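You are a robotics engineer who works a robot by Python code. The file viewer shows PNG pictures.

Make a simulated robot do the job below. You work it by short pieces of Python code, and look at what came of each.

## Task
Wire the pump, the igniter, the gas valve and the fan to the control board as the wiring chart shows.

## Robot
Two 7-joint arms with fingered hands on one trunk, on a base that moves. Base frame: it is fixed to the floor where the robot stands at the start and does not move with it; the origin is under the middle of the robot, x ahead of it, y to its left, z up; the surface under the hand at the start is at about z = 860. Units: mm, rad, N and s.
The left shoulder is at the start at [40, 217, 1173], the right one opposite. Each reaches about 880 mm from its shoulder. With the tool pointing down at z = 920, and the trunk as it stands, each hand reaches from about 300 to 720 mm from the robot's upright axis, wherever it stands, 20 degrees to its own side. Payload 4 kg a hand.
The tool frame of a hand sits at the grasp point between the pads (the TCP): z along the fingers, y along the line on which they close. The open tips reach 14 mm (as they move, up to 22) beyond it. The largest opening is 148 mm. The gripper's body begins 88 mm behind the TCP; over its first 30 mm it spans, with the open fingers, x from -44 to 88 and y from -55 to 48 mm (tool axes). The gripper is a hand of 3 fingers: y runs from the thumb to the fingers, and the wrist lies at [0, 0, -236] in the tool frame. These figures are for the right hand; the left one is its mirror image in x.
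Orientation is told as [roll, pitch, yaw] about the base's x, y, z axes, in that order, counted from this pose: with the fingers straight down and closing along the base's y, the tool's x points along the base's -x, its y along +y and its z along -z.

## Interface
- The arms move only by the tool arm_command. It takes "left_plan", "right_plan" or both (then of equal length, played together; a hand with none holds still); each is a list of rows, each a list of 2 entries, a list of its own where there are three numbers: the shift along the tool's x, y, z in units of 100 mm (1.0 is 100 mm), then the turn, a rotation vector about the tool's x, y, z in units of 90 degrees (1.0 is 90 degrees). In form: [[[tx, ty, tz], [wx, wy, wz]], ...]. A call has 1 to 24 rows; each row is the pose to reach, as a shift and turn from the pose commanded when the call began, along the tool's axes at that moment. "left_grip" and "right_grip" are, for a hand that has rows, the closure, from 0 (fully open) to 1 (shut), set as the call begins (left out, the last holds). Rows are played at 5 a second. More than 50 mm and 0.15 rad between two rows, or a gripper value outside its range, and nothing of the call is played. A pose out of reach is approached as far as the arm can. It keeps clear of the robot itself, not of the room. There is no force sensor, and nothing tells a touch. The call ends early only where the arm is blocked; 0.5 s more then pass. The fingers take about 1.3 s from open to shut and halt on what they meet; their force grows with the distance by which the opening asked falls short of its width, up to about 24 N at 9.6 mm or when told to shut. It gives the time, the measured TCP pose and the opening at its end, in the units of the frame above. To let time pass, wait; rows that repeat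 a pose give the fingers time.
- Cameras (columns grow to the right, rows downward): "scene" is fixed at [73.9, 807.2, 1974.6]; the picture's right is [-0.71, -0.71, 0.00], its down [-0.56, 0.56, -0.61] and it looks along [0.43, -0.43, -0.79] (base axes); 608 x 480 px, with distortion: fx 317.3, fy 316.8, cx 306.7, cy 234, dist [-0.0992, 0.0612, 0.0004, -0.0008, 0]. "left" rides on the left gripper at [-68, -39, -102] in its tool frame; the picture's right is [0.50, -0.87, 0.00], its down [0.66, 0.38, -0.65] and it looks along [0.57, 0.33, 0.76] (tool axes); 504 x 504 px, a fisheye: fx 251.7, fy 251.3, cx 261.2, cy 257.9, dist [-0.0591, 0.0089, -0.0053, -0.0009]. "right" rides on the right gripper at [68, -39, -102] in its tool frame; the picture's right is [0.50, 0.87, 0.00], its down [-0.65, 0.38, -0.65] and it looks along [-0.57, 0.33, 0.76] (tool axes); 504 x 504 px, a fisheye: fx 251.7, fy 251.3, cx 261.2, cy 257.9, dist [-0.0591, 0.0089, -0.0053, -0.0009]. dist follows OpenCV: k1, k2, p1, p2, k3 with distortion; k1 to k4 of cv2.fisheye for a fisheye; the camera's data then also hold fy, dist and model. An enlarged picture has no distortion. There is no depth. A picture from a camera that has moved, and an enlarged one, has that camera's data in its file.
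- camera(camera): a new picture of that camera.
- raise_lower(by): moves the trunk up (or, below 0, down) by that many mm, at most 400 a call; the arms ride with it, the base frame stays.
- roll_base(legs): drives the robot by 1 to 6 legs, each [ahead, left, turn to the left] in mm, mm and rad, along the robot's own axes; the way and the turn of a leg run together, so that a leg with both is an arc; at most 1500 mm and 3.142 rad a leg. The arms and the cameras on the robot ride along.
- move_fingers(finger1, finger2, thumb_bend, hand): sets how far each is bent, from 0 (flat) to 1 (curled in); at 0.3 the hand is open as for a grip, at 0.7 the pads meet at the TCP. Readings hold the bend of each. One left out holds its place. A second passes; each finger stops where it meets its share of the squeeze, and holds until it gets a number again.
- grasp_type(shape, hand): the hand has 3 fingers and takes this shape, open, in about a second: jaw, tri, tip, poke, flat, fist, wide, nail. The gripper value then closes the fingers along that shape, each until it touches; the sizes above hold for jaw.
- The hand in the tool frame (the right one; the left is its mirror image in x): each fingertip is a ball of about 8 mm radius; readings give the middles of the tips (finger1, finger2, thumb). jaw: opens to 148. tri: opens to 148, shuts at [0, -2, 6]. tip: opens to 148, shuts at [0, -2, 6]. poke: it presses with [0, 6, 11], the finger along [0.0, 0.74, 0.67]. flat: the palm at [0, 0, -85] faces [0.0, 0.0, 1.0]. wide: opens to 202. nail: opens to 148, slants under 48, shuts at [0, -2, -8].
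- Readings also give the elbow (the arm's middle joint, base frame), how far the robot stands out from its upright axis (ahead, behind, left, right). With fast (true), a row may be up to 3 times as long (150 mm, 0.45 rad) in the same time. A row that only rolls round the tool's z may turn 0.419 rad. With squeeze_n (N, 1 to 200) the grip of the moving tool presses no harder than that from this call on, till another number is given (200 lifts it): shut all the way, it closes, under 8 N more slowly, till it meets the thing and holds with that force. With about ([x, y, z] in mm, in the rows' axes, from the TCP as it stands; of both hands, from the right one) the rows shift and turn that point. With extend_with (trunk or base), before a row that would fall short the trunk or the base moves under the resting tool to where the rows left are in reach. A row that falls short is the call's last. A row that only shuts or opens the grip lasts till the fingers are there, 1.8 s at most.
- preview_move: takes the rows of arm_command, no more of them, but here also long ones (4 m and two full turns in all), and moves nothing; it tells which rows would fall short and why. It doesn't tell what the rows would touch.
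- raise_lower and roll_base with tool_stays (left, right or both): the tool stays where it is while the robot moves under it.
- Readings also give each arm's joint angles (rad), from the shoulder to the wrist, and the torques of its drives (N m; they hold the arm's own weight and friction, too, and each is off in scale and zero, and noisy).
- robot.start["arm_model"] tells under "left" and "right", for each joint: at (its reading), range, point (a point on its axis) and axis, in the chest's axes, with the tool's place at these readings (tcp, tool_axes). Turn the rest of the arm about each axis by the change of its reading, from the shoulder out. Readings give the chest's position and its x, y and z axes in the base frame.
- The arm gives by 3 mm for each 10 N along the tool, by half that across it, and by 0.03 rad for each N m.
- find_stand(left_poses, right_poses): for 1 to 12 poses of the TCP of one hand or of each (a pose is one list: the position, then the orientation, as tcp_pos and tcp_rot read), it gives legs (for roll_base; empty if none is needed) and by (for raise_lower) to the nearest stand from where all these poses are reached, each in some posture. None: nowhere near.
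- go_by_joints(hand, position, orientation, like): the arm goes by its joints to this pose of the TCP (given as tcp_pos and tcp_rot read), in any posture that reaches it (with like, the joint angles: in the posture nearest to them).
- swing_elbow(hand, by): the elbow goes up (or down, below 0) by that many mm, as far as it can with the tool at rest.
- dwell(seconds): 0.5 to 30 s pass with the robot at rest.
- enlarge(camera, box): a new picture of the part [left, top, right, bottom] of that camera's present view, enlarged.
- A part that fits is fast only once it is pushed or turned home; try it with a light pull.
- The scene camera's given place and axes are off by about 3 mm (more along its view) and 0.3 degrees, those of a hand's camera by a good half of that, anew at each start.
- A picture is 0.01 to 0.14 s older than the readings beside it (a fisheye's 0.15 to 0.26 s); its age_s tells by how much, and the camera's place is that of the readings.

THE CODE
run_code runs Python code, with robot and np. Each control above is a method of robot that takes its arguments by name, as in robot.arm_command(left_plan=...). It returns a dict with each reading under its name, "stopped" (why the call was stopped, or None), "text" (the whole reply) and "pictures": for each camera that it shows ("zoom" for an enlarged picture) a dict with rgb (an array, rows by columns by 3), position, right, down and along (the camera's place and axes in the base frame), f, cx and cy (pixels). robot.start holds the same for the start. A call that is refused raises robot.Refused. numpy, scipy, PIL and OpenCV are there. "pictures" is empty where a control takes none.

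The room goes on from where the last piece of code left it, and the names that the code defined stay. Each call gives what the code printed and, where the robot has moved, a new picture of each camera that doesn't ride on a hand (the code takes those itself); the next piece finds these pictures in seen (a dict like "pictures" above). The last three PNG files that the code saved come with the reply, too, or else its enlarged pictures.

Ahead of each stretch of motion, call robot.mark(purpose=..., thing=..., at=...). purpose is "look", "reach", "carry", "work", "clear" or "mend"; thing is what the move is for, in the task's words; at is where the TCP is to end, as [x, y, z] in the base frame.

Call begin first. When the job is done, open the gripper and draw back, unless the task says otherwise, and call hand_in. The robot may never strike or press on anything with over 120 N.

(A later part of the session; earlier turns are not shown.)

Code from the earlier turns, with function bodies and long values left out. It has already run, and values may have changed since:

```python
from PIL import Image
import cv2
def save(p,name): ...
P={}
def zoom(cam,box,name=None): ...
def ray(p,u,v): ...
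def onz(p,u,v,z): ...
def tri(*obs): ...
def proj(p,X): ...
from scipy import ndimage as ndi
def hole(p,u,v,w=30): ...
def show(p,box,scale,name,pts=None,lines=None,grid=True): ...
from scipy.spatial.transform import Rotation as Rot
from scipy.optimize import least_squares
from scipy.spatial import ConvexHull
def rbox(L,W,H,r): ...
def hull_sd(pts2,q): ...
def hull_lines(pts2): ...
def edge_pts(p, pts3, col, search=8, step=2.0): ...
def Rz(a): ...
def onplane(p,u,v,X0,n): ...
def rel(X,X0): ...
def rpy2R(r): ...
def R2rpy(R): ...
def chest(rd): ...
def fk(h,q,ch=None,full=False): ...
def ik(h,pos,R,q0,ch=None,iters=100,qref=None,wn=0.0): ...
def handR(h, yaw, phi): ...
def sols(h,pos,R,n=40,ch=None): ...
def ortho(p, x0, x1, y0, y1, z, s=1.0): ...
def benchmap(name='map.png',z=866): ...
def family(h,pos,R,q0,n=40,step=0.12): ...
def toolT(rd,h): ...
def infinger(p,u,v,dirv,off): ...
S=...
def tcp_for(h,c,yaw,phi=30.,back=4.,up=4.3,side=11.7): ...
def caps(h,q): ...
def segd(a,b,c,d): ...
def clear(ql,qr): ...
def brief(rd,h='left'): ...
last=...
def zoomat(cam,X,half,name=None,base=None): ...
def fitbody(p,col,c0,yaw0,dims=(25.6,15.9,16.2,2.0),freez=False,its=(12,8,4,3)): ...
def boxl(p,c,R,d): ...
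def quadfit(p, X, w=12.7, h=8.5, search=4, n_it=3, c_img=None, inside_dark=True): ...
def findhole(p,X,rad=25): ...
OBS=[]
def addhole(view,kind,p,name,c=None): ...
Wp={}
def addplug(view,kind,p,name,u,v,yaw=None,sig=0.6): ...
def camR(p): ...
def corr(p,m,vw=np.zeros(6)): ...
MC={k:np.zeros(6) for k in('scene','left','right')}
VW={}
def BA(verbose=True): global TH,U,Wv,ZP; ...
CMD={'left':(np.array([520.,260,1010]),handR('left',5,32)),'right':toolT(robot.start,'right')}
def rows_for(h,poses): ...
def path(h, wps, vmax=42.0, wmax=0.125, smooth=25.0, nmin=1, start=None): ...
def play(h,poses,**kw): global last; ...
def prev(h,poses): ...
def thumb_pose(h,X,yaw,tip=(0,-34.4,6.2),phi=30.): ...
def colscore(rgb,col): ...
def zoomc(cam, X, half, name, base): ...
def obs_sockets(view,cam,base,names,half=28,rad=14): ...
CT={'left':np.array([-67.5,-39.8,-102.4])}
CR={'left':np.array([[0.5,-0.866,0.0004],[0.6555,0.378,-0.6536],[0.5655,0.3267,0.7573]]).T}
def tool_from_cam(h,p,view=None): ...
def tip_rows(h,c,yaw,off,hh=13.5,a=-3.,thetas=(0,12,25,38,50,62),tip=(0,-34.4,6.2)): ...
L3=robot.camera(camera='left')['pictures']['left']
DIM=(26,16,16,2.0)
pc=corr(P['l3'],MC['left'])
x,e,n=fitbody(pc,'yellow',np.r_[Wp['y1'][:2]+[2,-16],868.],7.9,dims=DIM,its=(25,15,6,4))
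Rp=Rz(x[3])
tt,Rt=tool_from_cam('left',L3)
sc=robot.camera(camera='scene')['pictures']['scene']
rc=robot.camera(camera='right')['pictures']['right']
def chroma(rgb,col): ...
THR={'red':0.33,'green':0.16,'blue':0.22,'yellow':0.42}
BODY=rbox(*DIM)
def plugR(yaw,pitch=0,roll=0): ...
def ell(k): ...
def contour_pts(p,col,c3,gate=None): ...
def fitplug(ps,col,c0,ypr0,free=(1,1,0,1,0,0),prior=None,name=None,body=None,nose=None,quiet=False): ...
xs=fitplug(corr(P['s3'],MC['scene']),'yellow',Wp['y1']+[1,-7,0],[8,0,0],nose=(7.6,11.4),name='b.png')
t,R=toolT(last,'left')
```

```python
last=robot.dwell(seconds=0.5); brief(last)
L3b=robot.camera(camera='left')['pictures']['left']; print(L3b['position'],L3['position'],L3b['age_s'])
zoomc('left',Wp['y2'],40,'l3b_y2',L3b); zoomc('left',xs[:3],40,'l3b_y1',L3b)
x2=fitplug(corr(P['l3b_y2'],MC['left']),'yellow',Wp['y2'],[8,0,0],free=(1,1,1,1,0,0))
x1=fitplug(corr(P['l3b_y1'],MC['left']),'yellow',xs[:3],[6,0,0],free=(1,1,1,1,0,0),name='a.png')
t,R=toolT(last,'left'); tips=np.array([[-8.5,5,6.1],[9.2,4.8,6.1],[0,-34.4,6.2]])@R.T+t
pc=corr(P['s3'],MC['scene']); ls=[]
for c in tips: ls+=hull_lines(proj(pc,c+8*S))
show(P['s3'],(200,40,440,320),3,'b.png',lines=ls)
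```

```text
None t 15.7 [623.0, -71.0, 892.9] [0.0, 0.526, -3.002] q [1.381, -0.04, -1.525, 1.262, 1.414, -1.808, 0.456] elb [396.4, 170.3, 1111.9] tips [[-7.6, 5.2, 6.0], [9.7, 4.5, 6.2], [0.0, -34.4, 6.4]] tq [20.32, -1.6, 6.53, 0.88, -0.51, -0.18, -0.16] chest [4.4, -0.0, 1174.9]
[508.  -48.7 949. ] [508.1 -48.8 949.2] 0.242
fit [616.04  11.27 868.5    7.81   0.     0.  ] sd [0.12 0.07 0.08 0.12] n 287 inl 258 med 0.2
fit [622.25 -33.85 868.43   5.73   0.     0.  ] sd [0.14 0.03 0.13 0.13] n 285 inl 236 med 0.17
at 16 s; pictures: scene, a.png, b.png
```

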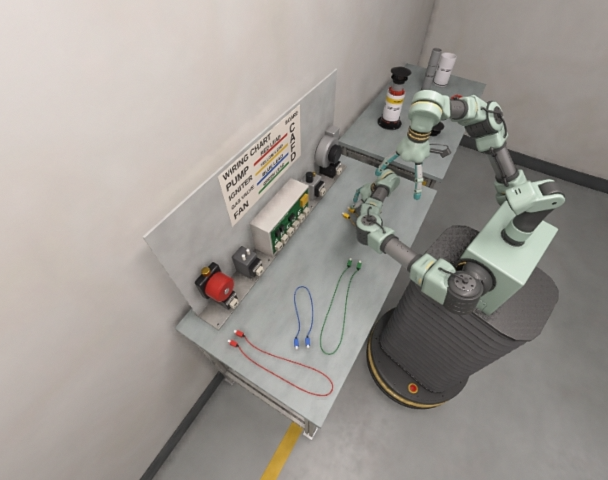

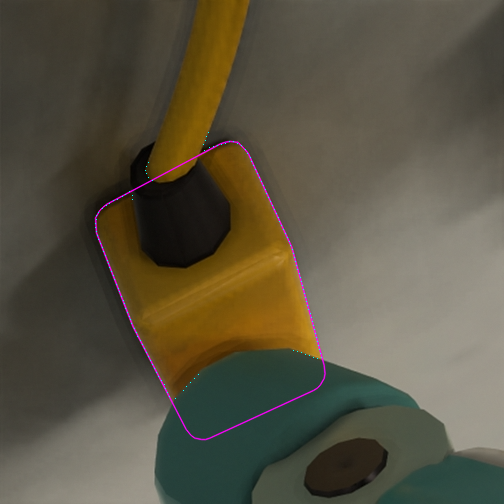

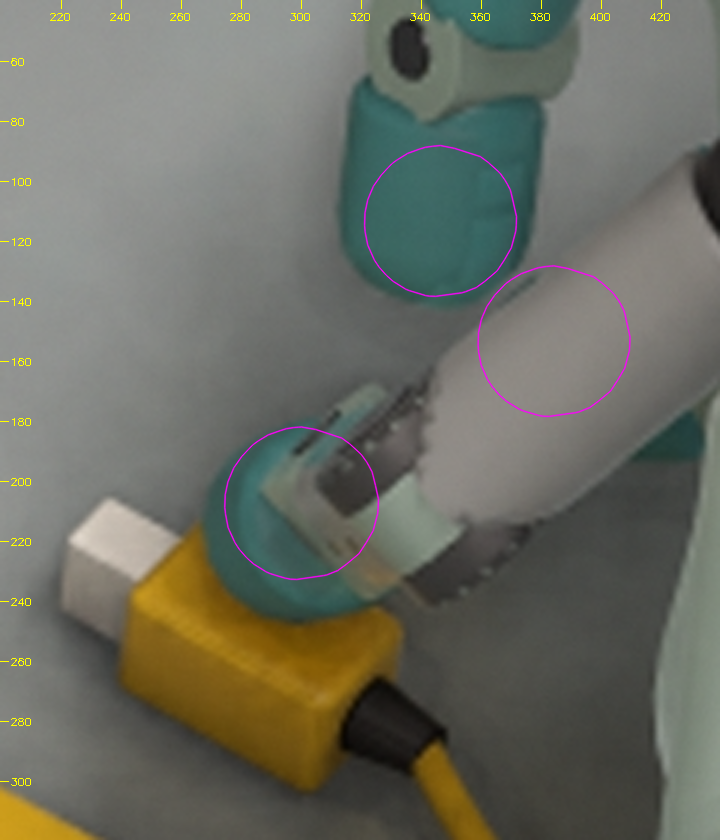

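```python
OBS[:]=[o for o in OBS if o[0]!='L3']
def incmd(h,p):
    t,R=CMD[h]; q=dict(p); q['position']=t+R@CT[h]
    Rn=R@CR[h]@Rot.from_rotvec(MC[h][3:]*1e-3).as_matrix(); q['right'],q['down'],q['along']=Rn.T; return q
def snap(h,wait=True):
    global last
    if wait: last=robot.dwell(seconds=0.5)
    return robot.camera(camera=h)['pictures'][h]
def zc(h,base,X,half,name=None):
    u,v=proj(incmd(h,base),X).mean(0); u=np.clip(u,half,504-half); v=np.clip(v,half,504-half)
    p=zoom(h,[int(round(u-half)),int(round(v-half)),int(round(u+half)),int(round(v+half))])
    if name: P[name]=p
    return p
def lying(h,base,col,c0,yaw0,name='a.png',half=42,zprior=867.8,nose=(7.6,11.4)):
    p=incmd(h,zc(h,base,c0,half,'lastzoom'))
    x=fitplug(p,col,np.r_[c0[:2],zprior],[yaw0,0,0],free=(1,1,1,1,0,0),name=name,nose=nose)
    z=(x[2]+zprior)/2; d=x[:3]-p['position']; c=p['position']+d*(z-p['position'][2])/d[2]
    return c,x[3]
THUMB=np.array([0,-34.4,6.2])
def thumb_at(h,X,yaw,tilt=0.,phi=30.):
    sg=1 if h=='left' else -1
    R=Rot.from_rotvec(Rz(yaw)[:,0]*np.radians(-sg*tilt)).as_matrix()@handR(h,yaw,phi)
    return np.array(X)-R@THUMB,R
c,yaw=lying('left',L3b,'yellow',Wp['y2']+[2,-1,0],8); print(c,yaw)
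Rp=Rz(yaw)
hov=thumb_at('left',c+Rp@[-3,5,16+7],yaw,12)
print('fingers',np.array([[-9,5,6.1],[9,5,6.1]])@hov[1].T+hov[0], 'thumb',hov[0]+hov[1]@THUMB)
ps=path('left',[((CMD['left'][0]+hov[0])/2+[0,0,8],thumb_at('left',c,yaw,8)[1]),hov],vmax=20,smooth=8); print(np.array([p for p,R in ps]))
robot.mark(purpose='mend',thing='yellow lead plug: it slid instead of rolling; set the thumb on the top edge',at=list(map(float,hov[0])))
play('left',ps)
B=snap('left'); brief(last); save(B,'b.png')
c,yaw=lying('left',B,'yellow',c,yaw); print(c,yaw)
tt,Rt=tool_from_cam('left',B); print('given - cmd',tt-CMD['left'][0],Rot.from_matrix(Rt@CMD['left'][1].T).as_rotvec()*1e3)
```

```text
fit [617.1   11.6  867.56   7.51   0.     0.  ] sd [0.13 0.07 0.09 0.12] n 277 inl 243 med 0.21
[616.93  11.52 867.68] 7.509062517783929
fingers [[610.69 -24.06 894.56]
 [625.9  -20.17 903.36]] thumb [613.31  16.08 890.68]
[[621.45 -62.32 897.16]
 [618.78 -44.77 904.09]
 [615.91 -25.97 904.11]
 [614.48 -16.58 903.08]]
None t 17.5 [615.3, -16.0, 902.3] [0.243, 0.507, -2.89] q [1.332, 0.236, -1.447, 1.588, 1.339, -1.67, 0.48] elb [390.9, 275.0, 1093.2] tips [[-7.6, 5.2, 6.0], [9.7, 4.5, 6.2], [0.0, -34.4, 6.4]] tq [20.42, -1.33, 6.96, 1.0, -0.45, -0.07, -0.11] chest [4.3, 0.7, 1174.9]
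fit [597.8   12.09 873.93   0.63   0.     0.  ] sd [0.48 0.09 0.36 0.49] n 353 inl 57 med 0.38
[601.85  11.8  870.86] 0.6263340715344373
given - cmd [-1.34  0.73 -1.51] [-1.33  4.1   1.76]
at 18 s; pictures: scene, b.png, a.png
```

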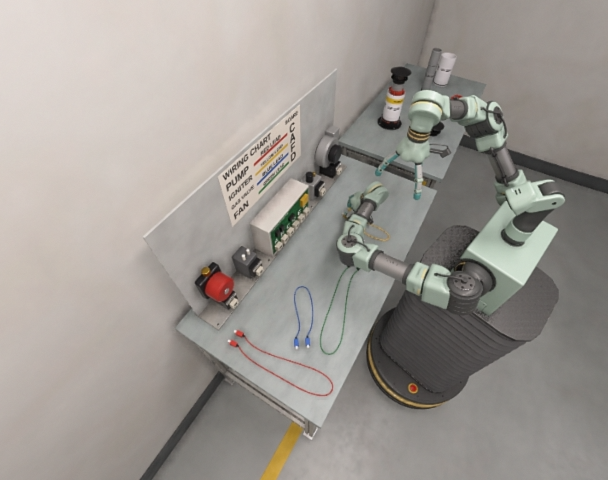

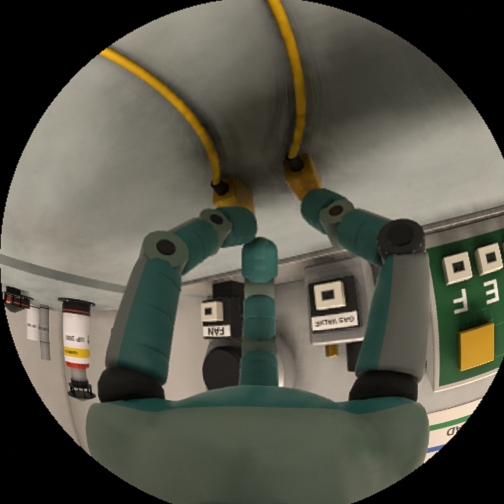

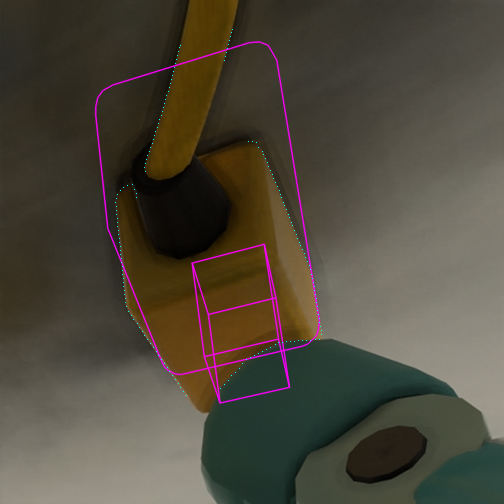

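```python
def fitplug(ps,col,c0,ypr0,free=(1,1,0,1,0,0),prior=None,name=None,body=None,nose=None,quiet=False,good=True):
    body=BODY if body is None else body
    ps=ps if isinstance(ps,list) else [ps]
    x0=np.r_[c0,ypr0].astype(float); fr=np.array(free,bool); x=x0.copy()
    for stage in (0,1,2):
        B=(rbox(29,19,19,2) if stage==0 else body)@plugR(*x[3:]).T+x[:3]
        Es=[contour_pts(p,col,x[:3],proj(p,B) if (stage or good) else None) for p in ps]
        def res(z):
            x=x0.copy(); x[fr]=z; B=body@plugR(*x[3:]).T+x[:3]
            return np.concatenate([hull_sd(proj(p,B),E)/max(0.5,0.08*pm) for p,(E,pm) in zip(ps,Es)])
        z=x[fr]
        for fs in (((10,3) if good else (30,8,3)) if stage==0 else (3,1)):
            pr=np.array(prior if prior is not None else [8,8,2,15,10,10])[fr]
            def rr(z):
                r=res(z); return np.r_[np.sign(r)*fs*np.sqrt(np.log1p((r/fs)**2)),(z-x0[fr])/pr*(fs*6 if stage==0 and good else 2)]
            s=least_squares(rr,z); z=s.x
        x=x0.copy(); x[fr]=z
    r=res(z); inl=abs(r)<2
    sd=np.sqrt(np.diag(np.linalg.pinv(s.jac.T@s.jac)))*2
    if name:
        ims=[]; Rp=plugR(*x[3:])
        for p,(E,pm) in zip(ps,Es):
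            H,W=p['rgb'].shape[:2]; ls=hull_lines(proj(p,body@Rp.T+x[:3]))
            if nose is not None: ls+=boxl(p,x[:3]+18*Rp[:,0],Rp,[10]+list(nose))
            im=show(p,(0,0,W,H),1,None,lines=ls,grid=False)
            for u,v in E[::2]: im[int(round(v)),int(round(u))]=(0,255,255)
            ims.append(np.pad(im,((0,504-H),(0,0),(0,0))))
        Image.fromarray(np.hstack(ims)).save(name)
    if not quiet: print('fit',x,'sd',sd,'n',len(r),'inl',inl.sum(),'med',np.median(abs(r[inl])).round(2))
    return x
c,yaw=lying('left',B,'yellow',np.array([616.9,11.5,867.7]),7.6); print(c,yaw)
im=obs_sockets('L4','left',B,['F','E','GAS','FAN']); Image.fromarray(im).save('b.png')
pw=corr(P['lastzoom'],MC['left']); x=fitplug(pw,'yellow',Wp['y2'],[8,0,0],free=(1,1,1,1,0,0)); q=proj(pw,x[:3])[0]; OBS.append(('L4','left',P['lastzoom'],'y2',q[0],q[1],1.2))
BA()
tt,Rt=tool_from_cam('left',B,'L4'); print('BA - cmd',tt-CMD['left'][0],Rot.from_matrix(Rt@CMD['left'][1].T).as_rotvec()*1e3, 'plug in cmd',Wp['y2']-(tt-CMD['left'][0]))
```

```text
fit [616.95  11.03 868.06   7.7    0.     0.  ] sd [0.13 0.02 0.11 0.09] n 311 inl 248 med 0.2
[617.14  11.02 867.93] 7.7001497125658
F [198.46 237.37] pred [207.6  241.62] f 876.8 [ 0.   -1.07 -1.11] [[-6.6, -4.5], [6.6, -4.5], [6.6, 4.5], [-6.6, 4.5]]
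E [337.19 248.74] pred [347.03 251.91] f 716.3 [-0.   -1.09 -0.98] [[-6.5, -4.5], [6.4, -4.4], [6.5, 4.5], [-6.4, 4.4]]
GAS [227.95 232.66] pred [236.22 241.05] f 1880.1 [ 0.   -0.95 -1.25] [[-6.6, -4.5], [6.6, -4.5], [6.6, 4.5], [-6.6, 4.5]]
FAN [260.16 233.83] pred [263.   241.61] f 1880.1 [-0.   -0.69 -1.44] [[-6.6, -4.5], [6.6, -4.5], [6.6, 4.5], [-6.6, 4.5]]
fit [615.48  11.72 866.46   7.85   0.     0.  ] sd [0.14 0.02 0.11 0.09] n 311 inl 246 med 0.21
mc {'scene': array([-1.13,  0.05, -8.01, -3.87, -0.95, -2.55]), 'left': array([ 1.44, -0.83, -0.59, -1.27, -0.99,  0.53]), 'right': array([-0.94,  1.01,  0.35, -1.41, -0.17, -1.01])} sd left [0.71 1.15 0.97 1.66 1.57 1.28]
vw {'L0': array([-0.12, -0.22,  0.1 , -0.25,  0.04, -0.1 ]), 'L1': array([ 0.22, -0.31, -0.96,  0.53,  0.22, -0.81]), 'L2': array([-0.06,  0.01, -0.07, -0.15, -0.08,  0.49]), 'L4': array([-0.25,  0.5 ,  0.67, -0.66, -0.3 ,  0.1 ]), 'R0': array([ 0.22, -0.05,  0.06,  0.  , -0.25,  0.1 ])}
th 14.20895856884076 pitch 44.071753289066415 zp 867.6804305303621 sd 1.4258484293267897 A sd [1.   0.78 1.39] dev [-0.01  0.01 -0.03 -0.02 -0.01 -0.03 -0.01 -0.02]
{'A': array([671.36, 363.8 , 914.16]), 'B': array([682.18, 321.07, 914.16]), 'C': array([692.99, 278.35, 914.16]), 'D': array([703.81, 235.63, 914.16]), 'E': array([714.63, 192.9 , 914.16]), 'F': array([725.45, 150.18, 914.16]), 'GAS': array([761.04,   9.56, 914.16]), 'IGN': array([638.16, 494.79, 914.14]), 'PUMP': array([598.86, 650.06, 914.13]), 'FAN': array([ 802.8 , -155.35,  914.13]), 'b1': array([353.53, 580.99, 867.68]), 'b2': array([327.66, 550.37, 867.68]), 'g1': array([436.62, 197.91, 867.68]), 'g2': array([401.07, 179.5 , 867.68]), 'r1': array([519.44, 703.44, 867.68]), 'r2': array([506.11, 741.13, 867.68]), 'y1': array([620.64, -27.27, 867.68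]), 'y2': array([614.99,  12.32, 867.68])}
rms 0.20445463688127016 []
BA - cmd [-1.55  1.37 -0.56] [-1.98  3.8   1.86] plug in cmd [616.55  10.96 868.24]
at 18 s; pictures: a.png
```

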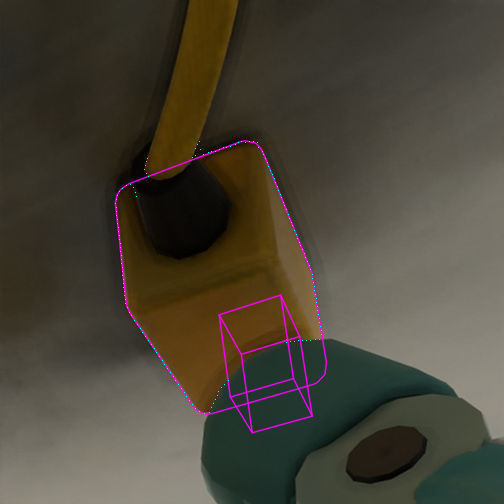

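```python
c=np.array([616.9,11.0,868.1]); yaw=7.7
def roll_rows(h,c,yaw,tilt=12,pre=1.8,a=-2.,d0=3.):
    Rp=Rz(yaw); sg=1 if h=='left' else -1; out=[]
    for s,z in [(0,2.5),(0,-pre),(0,-pre),(2.5,-pre+0.2),(6,-pre+0.3),(9.5,-pre+0.2),(13,-pre-0.3),(16.5,-pre-1.0),(20,-pre-1.5),(24.5,-pre-1.5),(29,-pre-1.),(31,-pre-0.5)]:
        out.append(thumb_at(h,c+Rp@[a,sg*(8-d0+s),16+z],yaw,tilt))
    return out
ps=roll_rows('left',c,yaw)
robot.mark(purpose='work',thing='yellow lead plug: roll it a quarter turn to match the socket',at=list(map(float,ps[-1][0])))
play('left',ps)
B=snap('left'); brief(last); save(B,'b.png')
c2=c+Rz(yaw)@[0,16,0]
c2,yaw2=lying('left',B,'yellow',c2,yaw,nose=(11.4,7.6),half=50); print(c2,yaw2,Rz(yaw).T@(c2-c))
```

```text
None t 21.0 [612.0, 15.0, 894.4] [0.243, 0.507, -2.89] q [1.311, 0.316, -1.445, 1.649, 1.319, -1.649, 0.459] elb [383.9, 302.4, 1087.3] tips [[-7.6, 5.2, 6.0], [9.7, 4.5, 6.2], [0.0, -34.4, 6.4]] tq [20.01, -1.3, 7.1, 0.93, -0.49, -0.03, -0.1] chest [4.3, 0.8, 1174.9]
fit [617.05  17.29 867.72  10.57   0.     0.  ] sd [0.13 0.04 0.08 0.13] n 282 inl 237 med 0.34
[616.99  17.3  867.76] 10.573613058936617 [ 0.93  6.23 -0.34]
at 21 s; pictures: scene, b.png, a.png
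```

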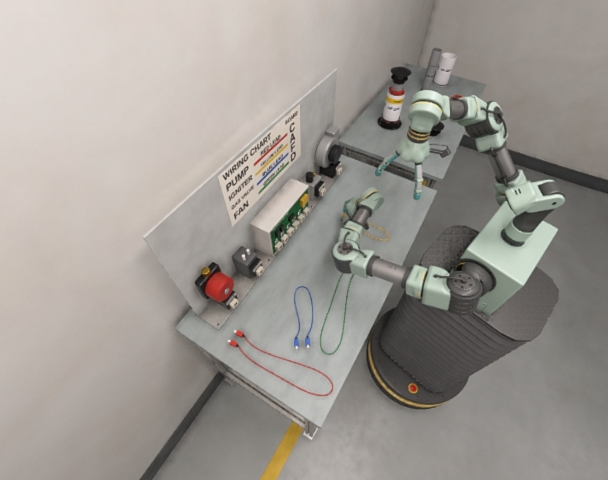

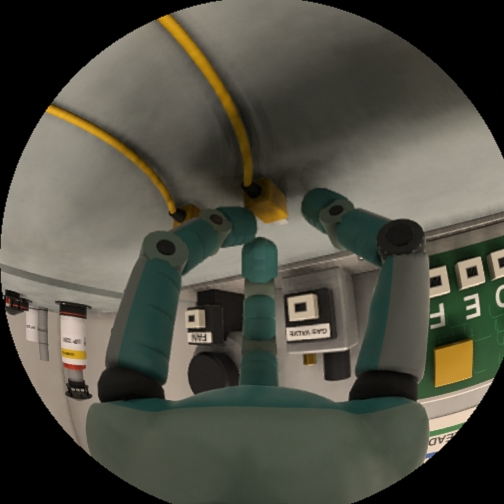

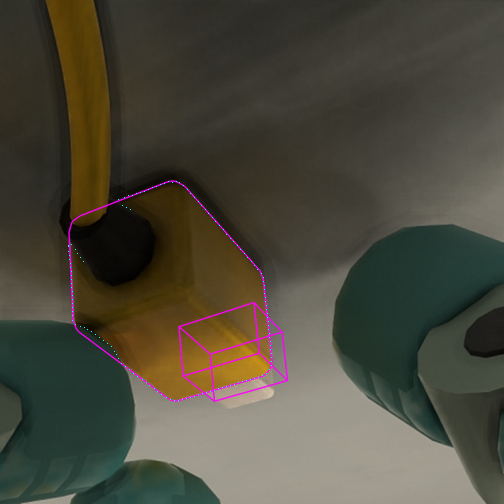

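```python
p=incmd('left',zc('left',B,c2+Rz(yaw2)@[8,0,2],28,'z')); Rp=Rz(yaw2)
g=dict(p); g['rgb']=(255*(p['rgb']/255.)**0.6).astype(np.uint8)
a=show(g,(0,0,504,504),1,None,lines=boxl(p,c2+18*Rp[:,0],Rp,[10,7.6,11.4]),grid=False)
Image.fromarray(np.hstack([g['rgb'],a])).save('a.png')
sc=robot.camera(camera='scene')['pictures']['scene']; save(zoomc('scene',c2,30,'s4',sc),'b.png')
rc=robot.camera(camera='right')['pictures']['right']; save(rc,'c.png')
```

```text
at 21 s; pictures: a.png, b.png, c.png
```

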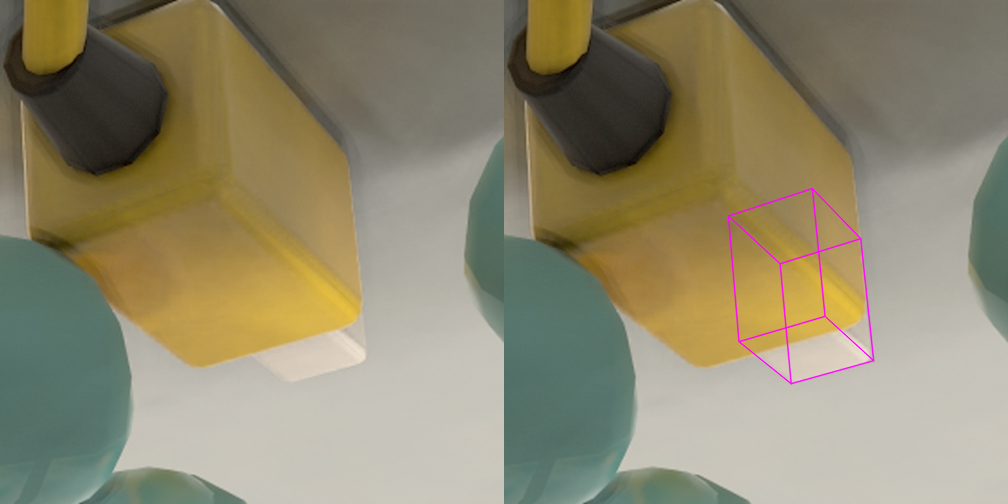

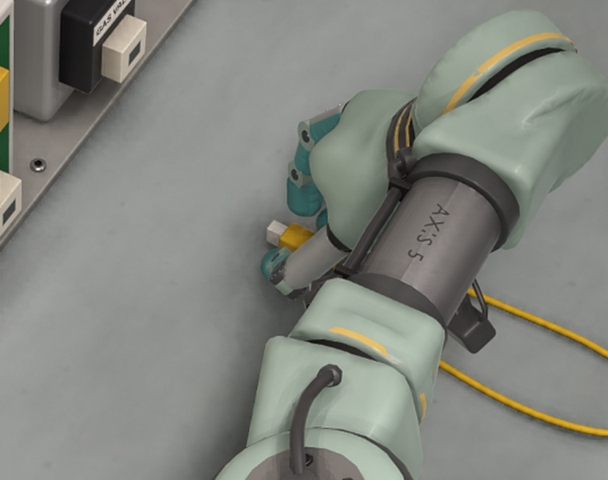

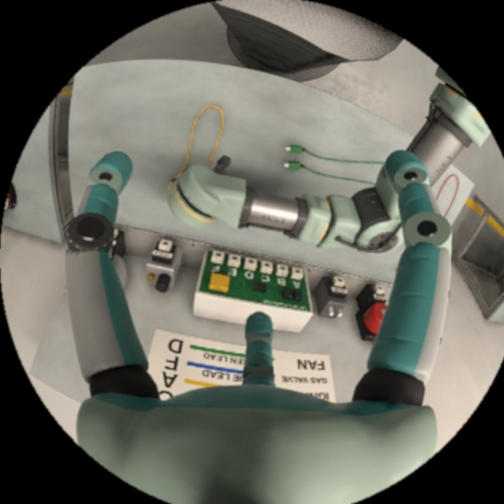

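```python
c=np.array([617.0,17.3,867.9]); yaw=10.6; Rp=Rz(yaw)
T=lambda s,z,a=-2.:thumb_at('left',c+Rp@[a,5+s,16+z],yaw,12)
robot.mark(purpose='mend',thing='yellow lead plug: roll it a quarter turn',at=list(map(float,T(8,-2.5)[0])))
play('left',[T(18,2),T(8,4),T(0,3),T(0,-0.5),T(0,-2.5)])
def tilted(base,x0,name,half=46):
    p=incmd('left',zc('left',base,x0[:3],half,'lastzoom')); g=dict(p)
    return fitplug(p,'yellow',x0[:3],x0[3:],free=(1,1,1,1,1,1),prior=[3,3,2,6,5,25],name=name,nose=(7.6,11.4))
B=snap('left'); brief(last); x=tilted(B,np.r_[c,yaw,0,0],'a.png'); print(Rp.T@(x[:3]-c))
play('left',[T(2.5,-2.5),T(5,-2.5),T(7.5,-2.5)])
B=snap('left'); brief(last); x=tilted(B,np.r_[c+Rp@[0,3,1.5],yaw,0,-15],'b.png'); print(Rp.T@(x[:3]-c))
```

```text
None t 23.1 [617.2, -9.0, 898.5] [0.232, 0.519, -2.837] q [1.328, 0.229, -1.457, 1.571, 1.325, -1.698, 0.538] elb [394.6, 270.0, 1092.7] tips [[-7.6, 5.2, 6.0], [9.7, 4.5, 6.2], [0.0, -32.6, 6.4]] tq [16.18, -2.58, 4.74, 0.31, 0.37, 0.58, 0.01] chest [4.7, 0.7, 1173.7]
fit [616.04  16.14 863.55  10.03   0.82  -0.35] sd [0.26 0.02 0.2  0.14 0.49 0.31] n 281 inl 201 med 0.2
[-1.15 -0.97 -4.35]
None t 25.0 [615.8, -2.6, 892.7] [0.238, 0.509, -2.835] q [1.319, 0.251, -1.457, 1.595, 1.319, -1.688, 0.538] elb [391.7, 276.4, 1090.0] tips [[-7.6, 5.2, 6.0], [9.7, 4.5, 6.2], [-0.3, -36.5, 2.3]] tq [19.66, -1.0, 7.35, 1.26, -0.54, 0.01, -0.07] chest [6.2, 1.1, 1175.0]
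fit [616.18  19.56 868.91   9.57   0.   -13.75] sd [0.28 0.03 0.18 0.2  0.38 0.25] n 318 inl 245 med 0.27
[-0.39  2.38  1.01]
at 25 s; pictures: scene, a.png, b.png
```

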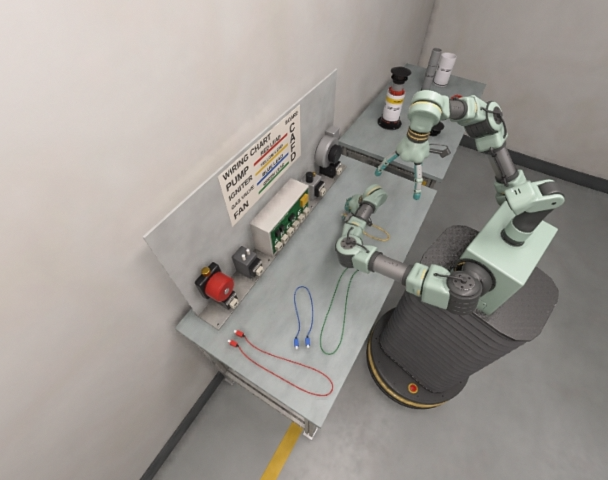

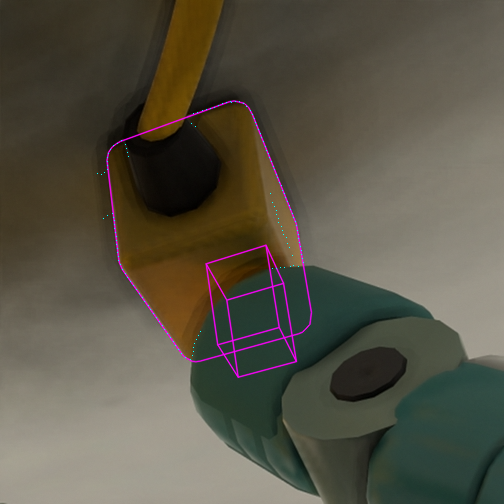

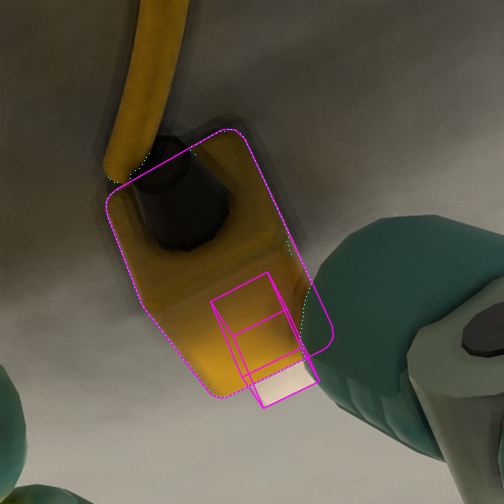

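```python
print(last['text']); print(CMD['left'][0])
show(B,(150,100,450,300),3,'a.png',grid=False)
p=incmd('left',zc('left',B,c+[0,10,10],85,'z')); g=dict(p); g['rgb']=(255*(p['rgb']/255.)**0.6).astype(np.uint8)
t,R=CMD['left']; ls=[]
for cc in np.array(last['left_fingertips'])@R.T+t: ls+=hull_lines(proj(p,cc+8*S))
show(g,(0,0,504,504),2,'b.png',lines=ls,grid=False)
sc=robot.camera(camera='scene')['pictures']['scene']; save(zoomc('scene',c,20,'s4',sc),'c.png')
```

```text
time_s: 25.0
left_tcp_pos: [615.8, -2.6, 892.7]
left_tcp_rot: [0.238, 0.509, -2.835]
left_opening: 27.0
left_shape: fingers
left_bend: [0.69, 0.69, 0.51]
left_fingertips: [[-7.6, 5.2, 6.0], [9.7, 4.5, 6.2], [-0.3, -36.5, 2.3]]
left_joint angles: [1.319, 0.251, -1.457, 1.595, 1.319, -1.688, 0.538]
left_joint torques: [19.66, -1.0, 7.35, 1.26, -0.54, 0.01, -0.07]
left_elbow: [391.7, 276.4, 1090.0]
right_tcp_pos: [377.1, 75.1, 1307.1]
right_tcp_rot: [-0.001, 0.001, 0.001]
right_opening: 147.9
right_shape: jaw
right_bend: [0.3, 0.3, 0.3]
right_fingertips: [[70.6, 41.1, 5.5], [-71.5, 40.4, 5.9], [-0.3, -82.0, 6.3]]
right_joint angles: [2.403, -0.04, -1.552, 1.148, -1.674, 2.372, 1.998]
right_joint torques: [13.22, 5.84, 5.39, -3.64, 0.06, -0.06, 0.08]
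right_elbow: [285.2, -171.9, 1443.8]
trunk travel left (down, up): [-344.0, 162.0]
robot x, y, heading: [3.6, -3.2, -0.001]
stands out: [645.0, 276.0, 341.0, 276.0]
chest position: [6.2, 1.1, 1175.0]
chest axes: [[1.0, 0.0001, -0.0048], [-0.0001, 1.0, -0.0006], [0.0048, 0.0006, 1.0]]
[615.67  -3.33 893.8 ]
at 25 s; pictures: a.png, b.png, c.png
```

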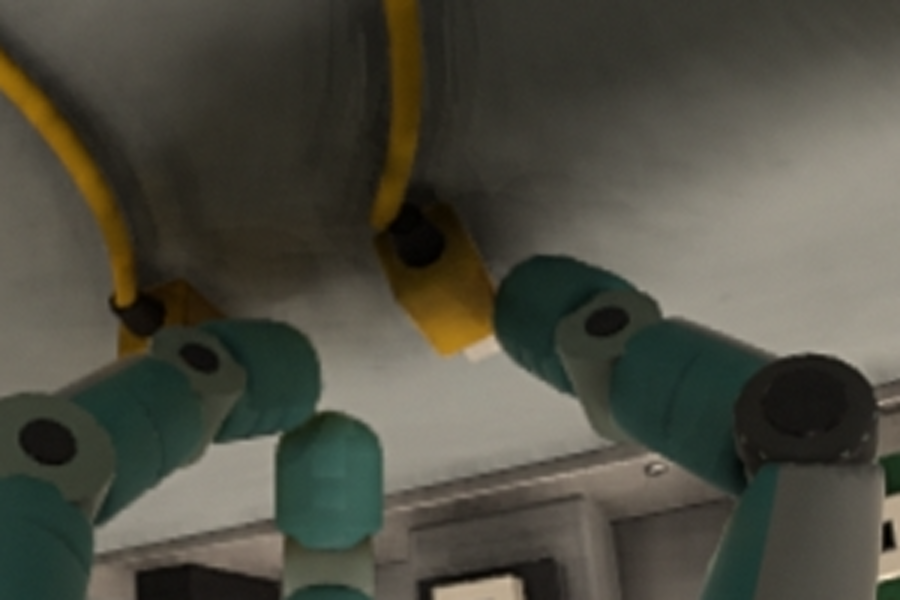

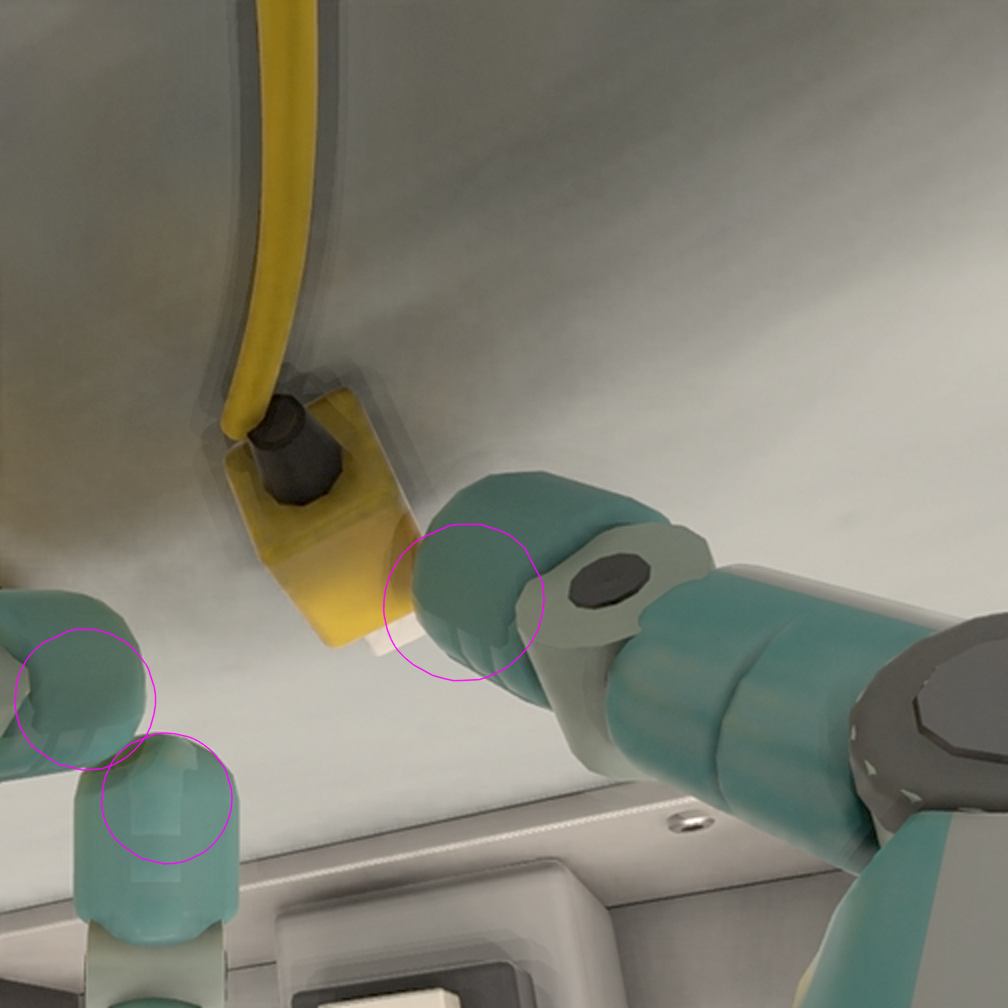

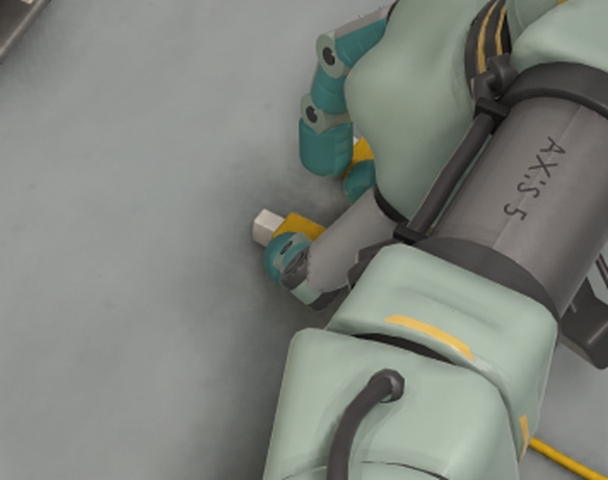

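```python
last=robot.dwell(seconds=1.0); print(last['text'])
B=snap('left',False)
p=incmd('left',zc('left',B,c+[0,10,10],85,'z')); g=dict(p); g['rgb']=(255*(p['rgb']/255.)**0.6).astype(np.uint8)
t,R=CMD['left']; ls=[]
for cc in np.array(last['left_fingertips'])@R.T+t: ls+=hull_lines(proj(p,cc+8*S))
show(g,(0,0,504,504),2,'b.png',lines=ls,grid=False)
x=tilted(B,np.r_[c+Rp@[0,2,1],yaw,0,-10],'a.png'); print(Rp.T@(x[:3]-c))
```

```text
time_s: 26.0
left_tcp_pos: [615.7, -2.5, 893.1]
left_tcp_rot: [0.243, 0.511, -2.836]
left_opening: 23.4
left_shape: fingers
left_bend: [0.69, 0.69, 0.57]
left_fingertips: [[-7.6, 5.2, 6.0], [9.7, 4.5, 6.2], [-0.3, -32.7, 6.1]]
left_joint angles: [1.319, 0.251, -1.456, 1.595, 1.319, -1.688, 0.536]
left_joint torques: [20.22, -1.37, 7.15, 0.92, -0.52, 0.02, -0.16]
left_elbow: [391.7, 278.7, 1090.8]
right_tcp_pos: [376.8, 75.0, 1307.4]
right_tcp_rot: [-0.001, 0.001, 0.001]
right_opening: 147.9
right_shape: jaw
right_bend: [0.3, 0.3, 0.3]
right_fingertips: [[70.6, 41.1, 5.5], [-71.5, 40.4, 5.9], [-0.3, -82.0, 6.3]]
right_joint angles: [2.403, -0.038, -1.552, 1.148, -1.674, 2.372, 1.998]
right_joint torques: [12.62, 5.68, 5.12, -3.98, 0.06, -0.13, 0.05]
right_elbow: [285.2, -171.9, 1443.8]
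trunk travel left (down, up): [-344.0, 162.0]
robot x, y, heading: [3.6, -3.2, -0.001]
stands out: [645.0, 276.0, 342.0, 276.0]
chest position: [5.9, 1.1, 1175.1]
chest axes: [[1.0, 0.0, -0.0046], [0.0, 1.0, -0.0006], [0.0046, 0.0006, 1.0]]
fit [616.66  15.74 867.26   9.5    0.47  -0.18] sd [0.25 0.04 0.16 0.18 0.34 0.28] n 303 inl 220 med 0.35
[-0.62 -1.47 -0.64]
at 26 s; pictures: scene, b.png, a.png
```

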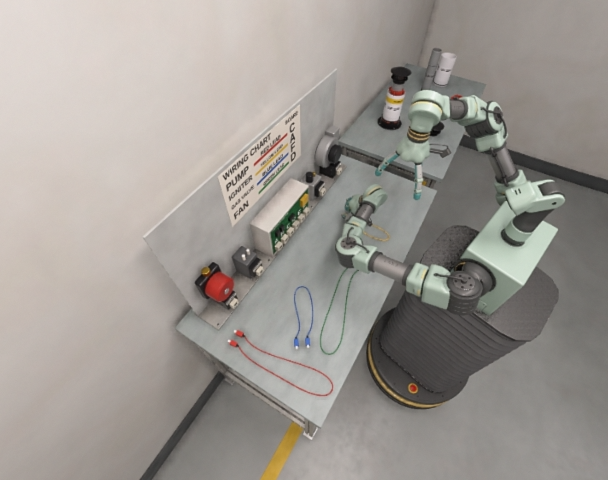

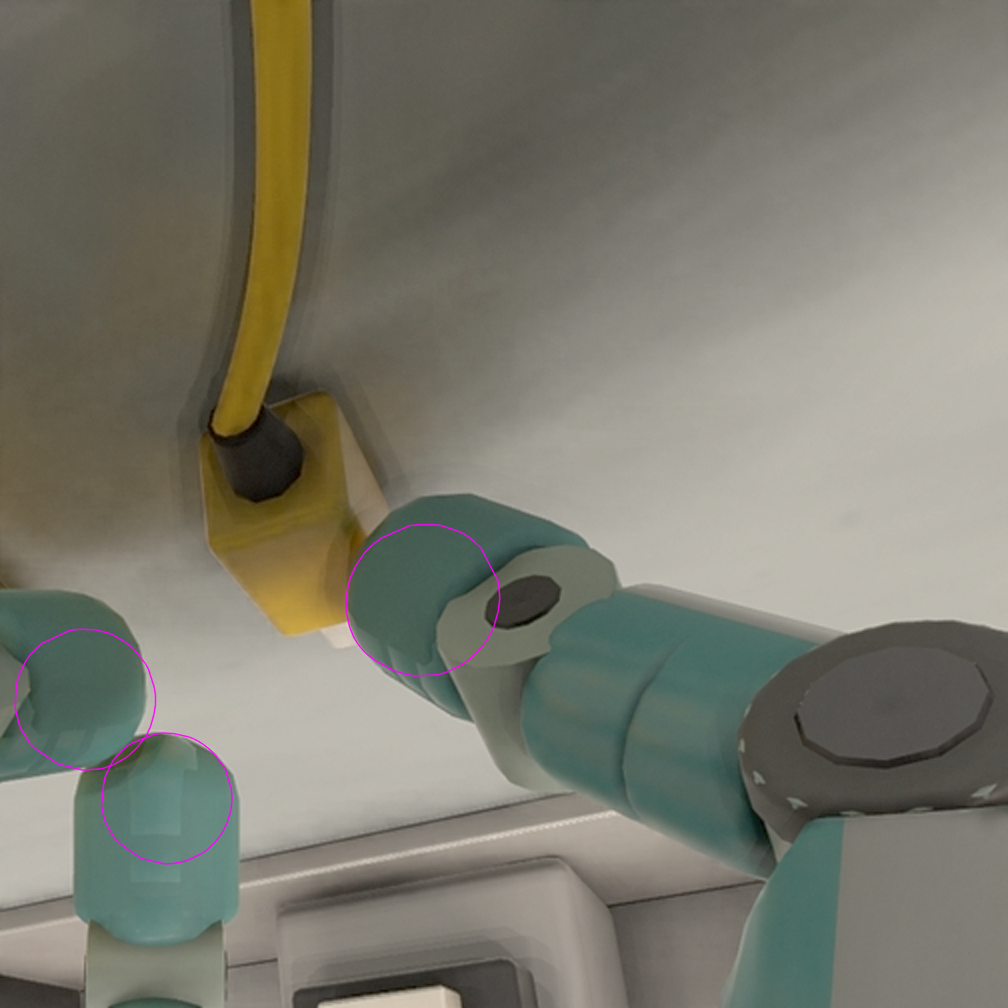

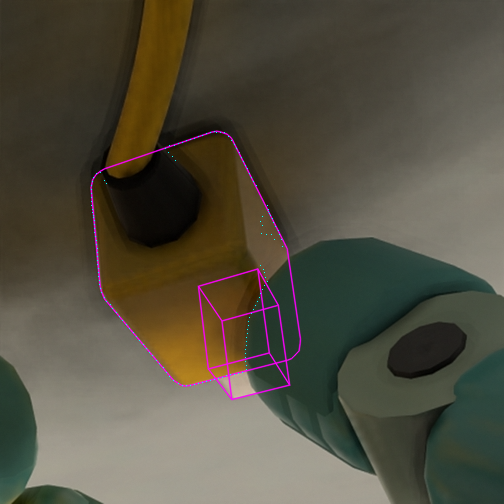

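```python
c=np.array([616.3,15.8,867.6]); yaw=9.5; Rp=Rz(yaw)
T=lambda s,z,a=-1.:thumb_at('left',c+Rp@[a,4+s,16+z],yaw,12)
robot.mark(purpose='mend',thing='yellow lead plug: roll it a quarter turn',at=list(map(float,T(12,1.2)[0])))
play('left',[T(9,4.5),T(2,5.5),T(0,3.5),T(0,1.2)])
B=snap('left'); brief(last); print(CMD['left'][0]); x=tilted(B,np.r_[c,yaw,0,0],'a.png'); print(Rp.T@(x[:3]-c))
play('left',[T(3,1.4),T(6,1.5),T(9,1.5)])
B=snap('left'); brief(last); print(CMD['left'][0]); x=tilted(B,np.r_[c+Rp@[0,3,1.5],yaw,0,-18],'b.png'); print(Rp.T@(x[:3]-c))
```

```text
None t 28.7 [616.2, -14.2, 898.8] [0.241, 0.51, -2.859] q [1.325, 0.23, -1.45, 1.573, 1.325, -1.679, 0.508] elb [391.5, 271.7, 1090.6] tips [[-7.6, 5.2, 6.0], [9.7, 4.5, 6.2], [0.4, -33.1, 6.2]] tq [19.12, -0.89, 6.35, 0.69, -0.16, -0.2, -0.05] chest [4.5, 0.9, 1174.2]
[616.97 -13.02 897.2 ]
fit [616.77  16.06 866.91   8.97   0.02   0.02] sd [0.26 0.02 0.21 0.13 0.63 0.3 ] n 285 inl 195 med 0.19
[ 0.5   0.18 -0.69]
None t 30.6 [615.2, -4.8, 896.5] [0.239, 0.506, -2.859] q [1.323, 0.255, -1.45, 1.597, 1.326, -1.677, 0.506] elb [392.0, 280.9, 1091.2] tips [[-7.6, 5.2, 6.0], [9.7, 4.5, 6.2], [-0.2, -40.0, 4.0]] tq [19.91, -0.94, 7.32, 1.36, -0.54, 0.03, -0.13] chest [4.9, 1.1, 1174.1]
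[615.48  -4.14 897.5 ]
fit [614.68  18.78 868.04  10.54   0.11 -27.36] sd [0.49 0.14 0.33 0.68 1.16 0.88] n 226 inl 52 med 0.45
[-1.1   3.21  0.44]
at 31 s; pictures: scene, a.png, b.png
```

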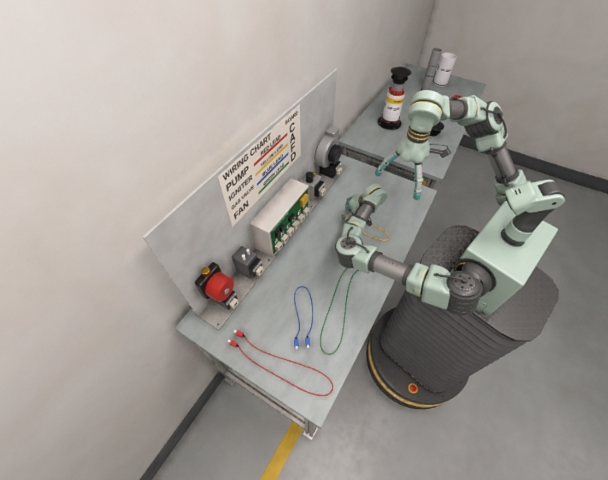

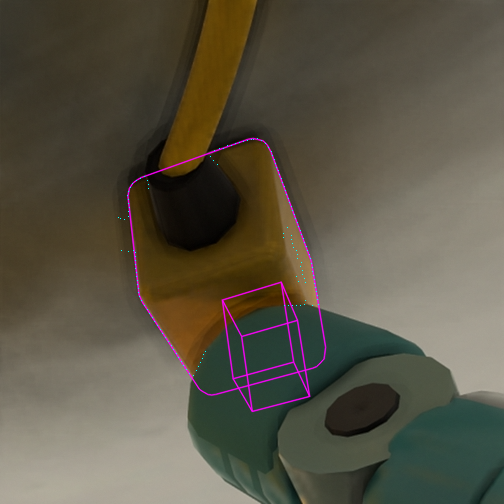

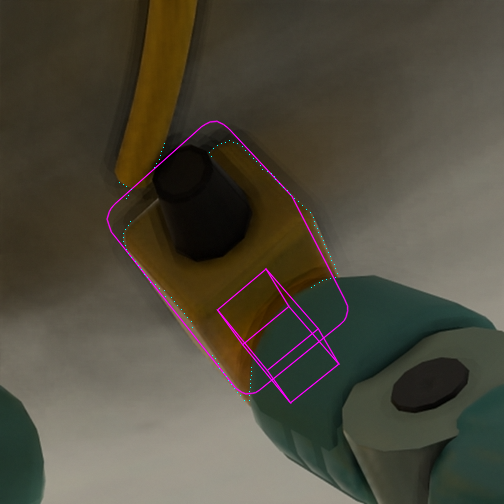

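```python
B=snap('left'); print(last['text'][:420])
x=tilted(B,np.r_[c+Rp@[0,4,2],yaw,0,-25],'b.png'); print(Rp.T@(x[:3]-c))
p=incmd('left',zc('left',B,c+[0,10,10],85,'z')); g=dict(p); g['rgb']=(255*(p['rgb']/255.)**0.6).astype(np.uint8)
t,R=CMD['left']; ls=[]
for cc in np.array(last['left_fingertips'])@R.T+t: ls+=hull_lines(proj(p,cc+8*S))
show(g,(0,0,504,504),2,'a.png',lines=ls,grid=False)
```

```text
time_s: 31.1
left_tcp_pos: [615.1, -5.0, 897.0]
left_tcp_rot: [0.241, 0.507, -2.857]
left_opening: 24.8
left_shape: fingers
left_bend: [0.69, 0.69, 0.56]
left_fingertips: [[-7.6, 5.2, 6.0], [9.7, 4.5, 6.2], [-0.2, -33.6, 6.1]]
left_joint angles: [1.323, 0.255, -1.45, 1.597, 1.325, -1.677, 0.508]
left_joint torques: [20.61, -1.08, 7.19, 0.89, -0.49, -0.03, -0.18]
left_elbow: [392.0, 280.9, 1091.2]
right_tcp_pos: [376.
fit [616.53  15.2  868.06   8.77   0.4   -0.16] sd [0.23 0.03 0.15 0.17 0.32 0.26] n 322 inl 254 med 0.31
[ 0.13 -0.63  0.46]
at 31 s; pictures: scene, b.png, a.png
```

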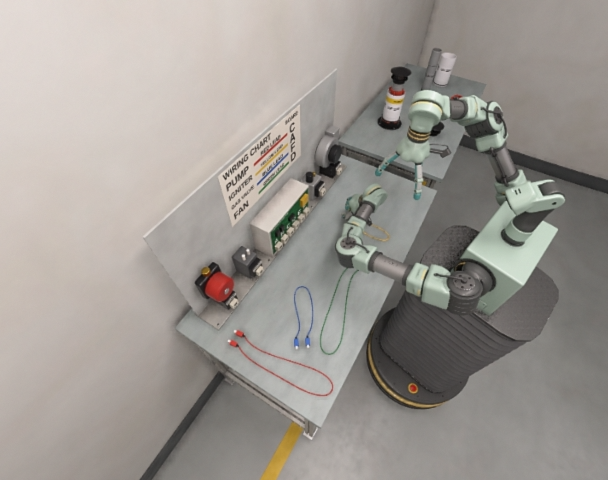

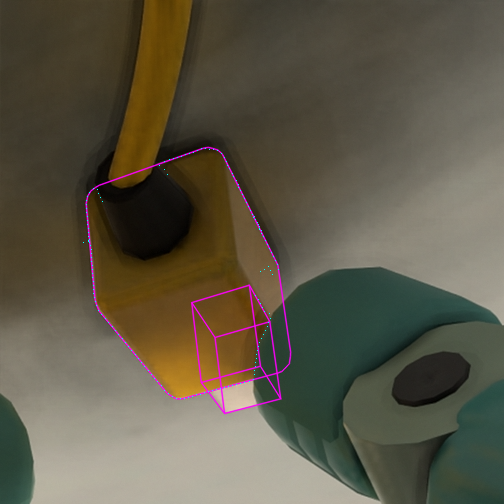

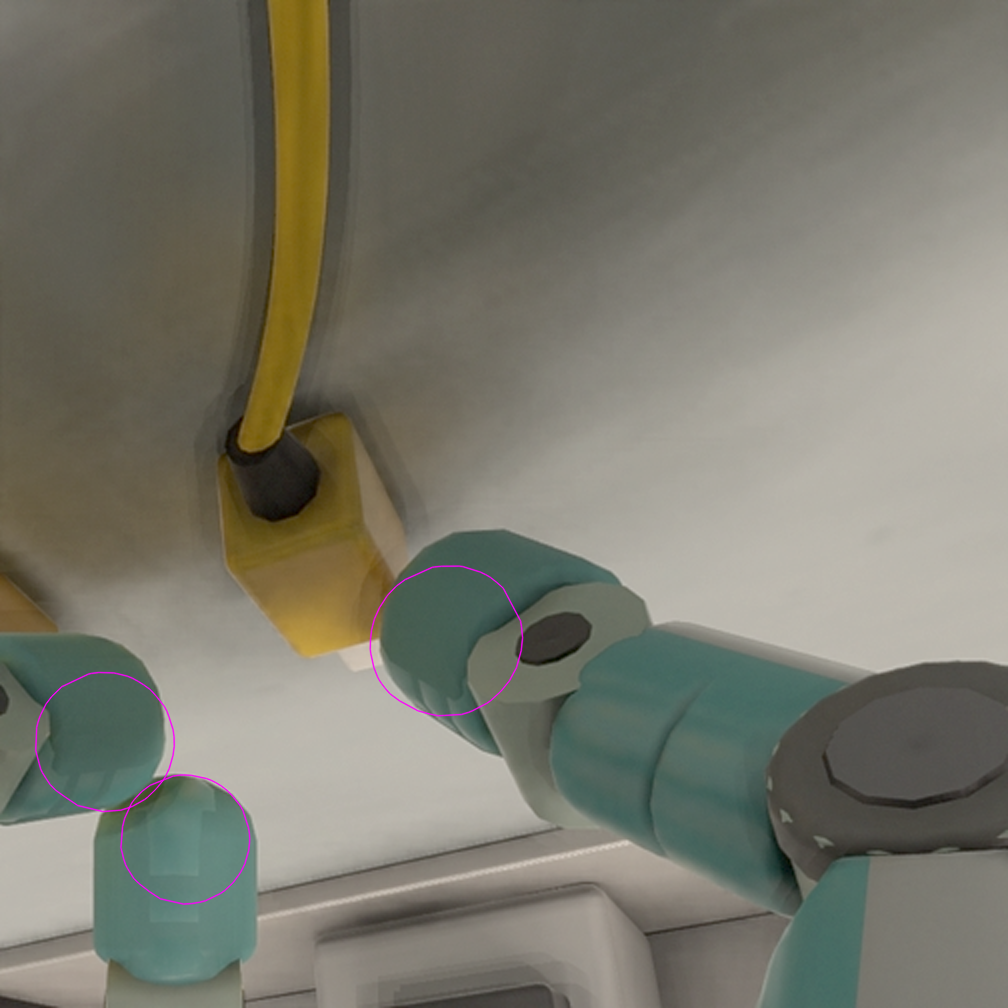

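```python
robot.mark(purpose='mend',thing='yellow lead plug: roll it a quarter turn',at=list(map(float,T(33,0)[0])))
last=robot.move_fingers(thumb_bend=0.535,hand='left'); brief(last)
THUMB=np.array([0,-38.8,6.2])
c=np.array([616.7,15.6,867.7]); yaw=8.9; Rp=Rz(yaw)
T=lambda s,z,a=-1.:thumb_at('left',c+Rp@[a,4+s,16+z],yaw,12)
play('left',[T(12,4.5),T(3,5.5),T(0,4),T(0,1.0),T(0,0.9),T(5,1.0),T(11,0.8),T(16,0),T(21,-1.2),T(27,-1.5),T(33,-1)])
B=snap('left'); brief(last); print(CMD['left'][0]); save(B,'b.png')
c2,yaw2=lying('left',B,'yellow',c+Rp@[0,14,0],yaw,nose=(11.4,7.6),half=55); print(c2,yaw2,Rz(yaw).T@(c2-c))
```

```text
None t 32.0 [615.6, -4.5, 896.6] [0.241, 0.507, -2.857] q [1.323, 0.255, -1.45, 1.597, 1.325, -1.677, 0.508] elb [392.0, 280.9, 1091.2] tips [[-7.6, 5.2, 6.0], [9.7, 4.5, 6.2], [-0.4, -39.0, 6.6]] tq [20.23, -1.31, 7.27, 1.02, -0.51, -0.06, -0.11] chest [4.8, 1.1, 1174.2]
None t 35.2 [612.5, 14.8, 896.9] [0.243, 0.509, -2.865] q [1.314, 0.311, -1.447, 1.648, 1.325, -1.667, 0.49] elb [386.2, 301.2, 1087.4] tips [[-7.6, 5.2, 6.0], [9.7, 4.5, 6.2], [-0.6, -40.2, 5.4]] tq [19.61, -0.69, 7.1, 1.44, -0.56, 0.02, -0.17] chest [4.8, 1.2, 1174.2]
[612.62  15.13 896.02]
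fit [616.95  15.05 867.46   8.46   0.     0.  ] sd [0.2  0.04 0.12 0.19] n 178 inl 146 med 0.26
[616.67  15.12 867.63] 8.461594898161314 [-0.1  -0.47 -0.07]
at 35 s; pictures: scene, b.png, a.png
```

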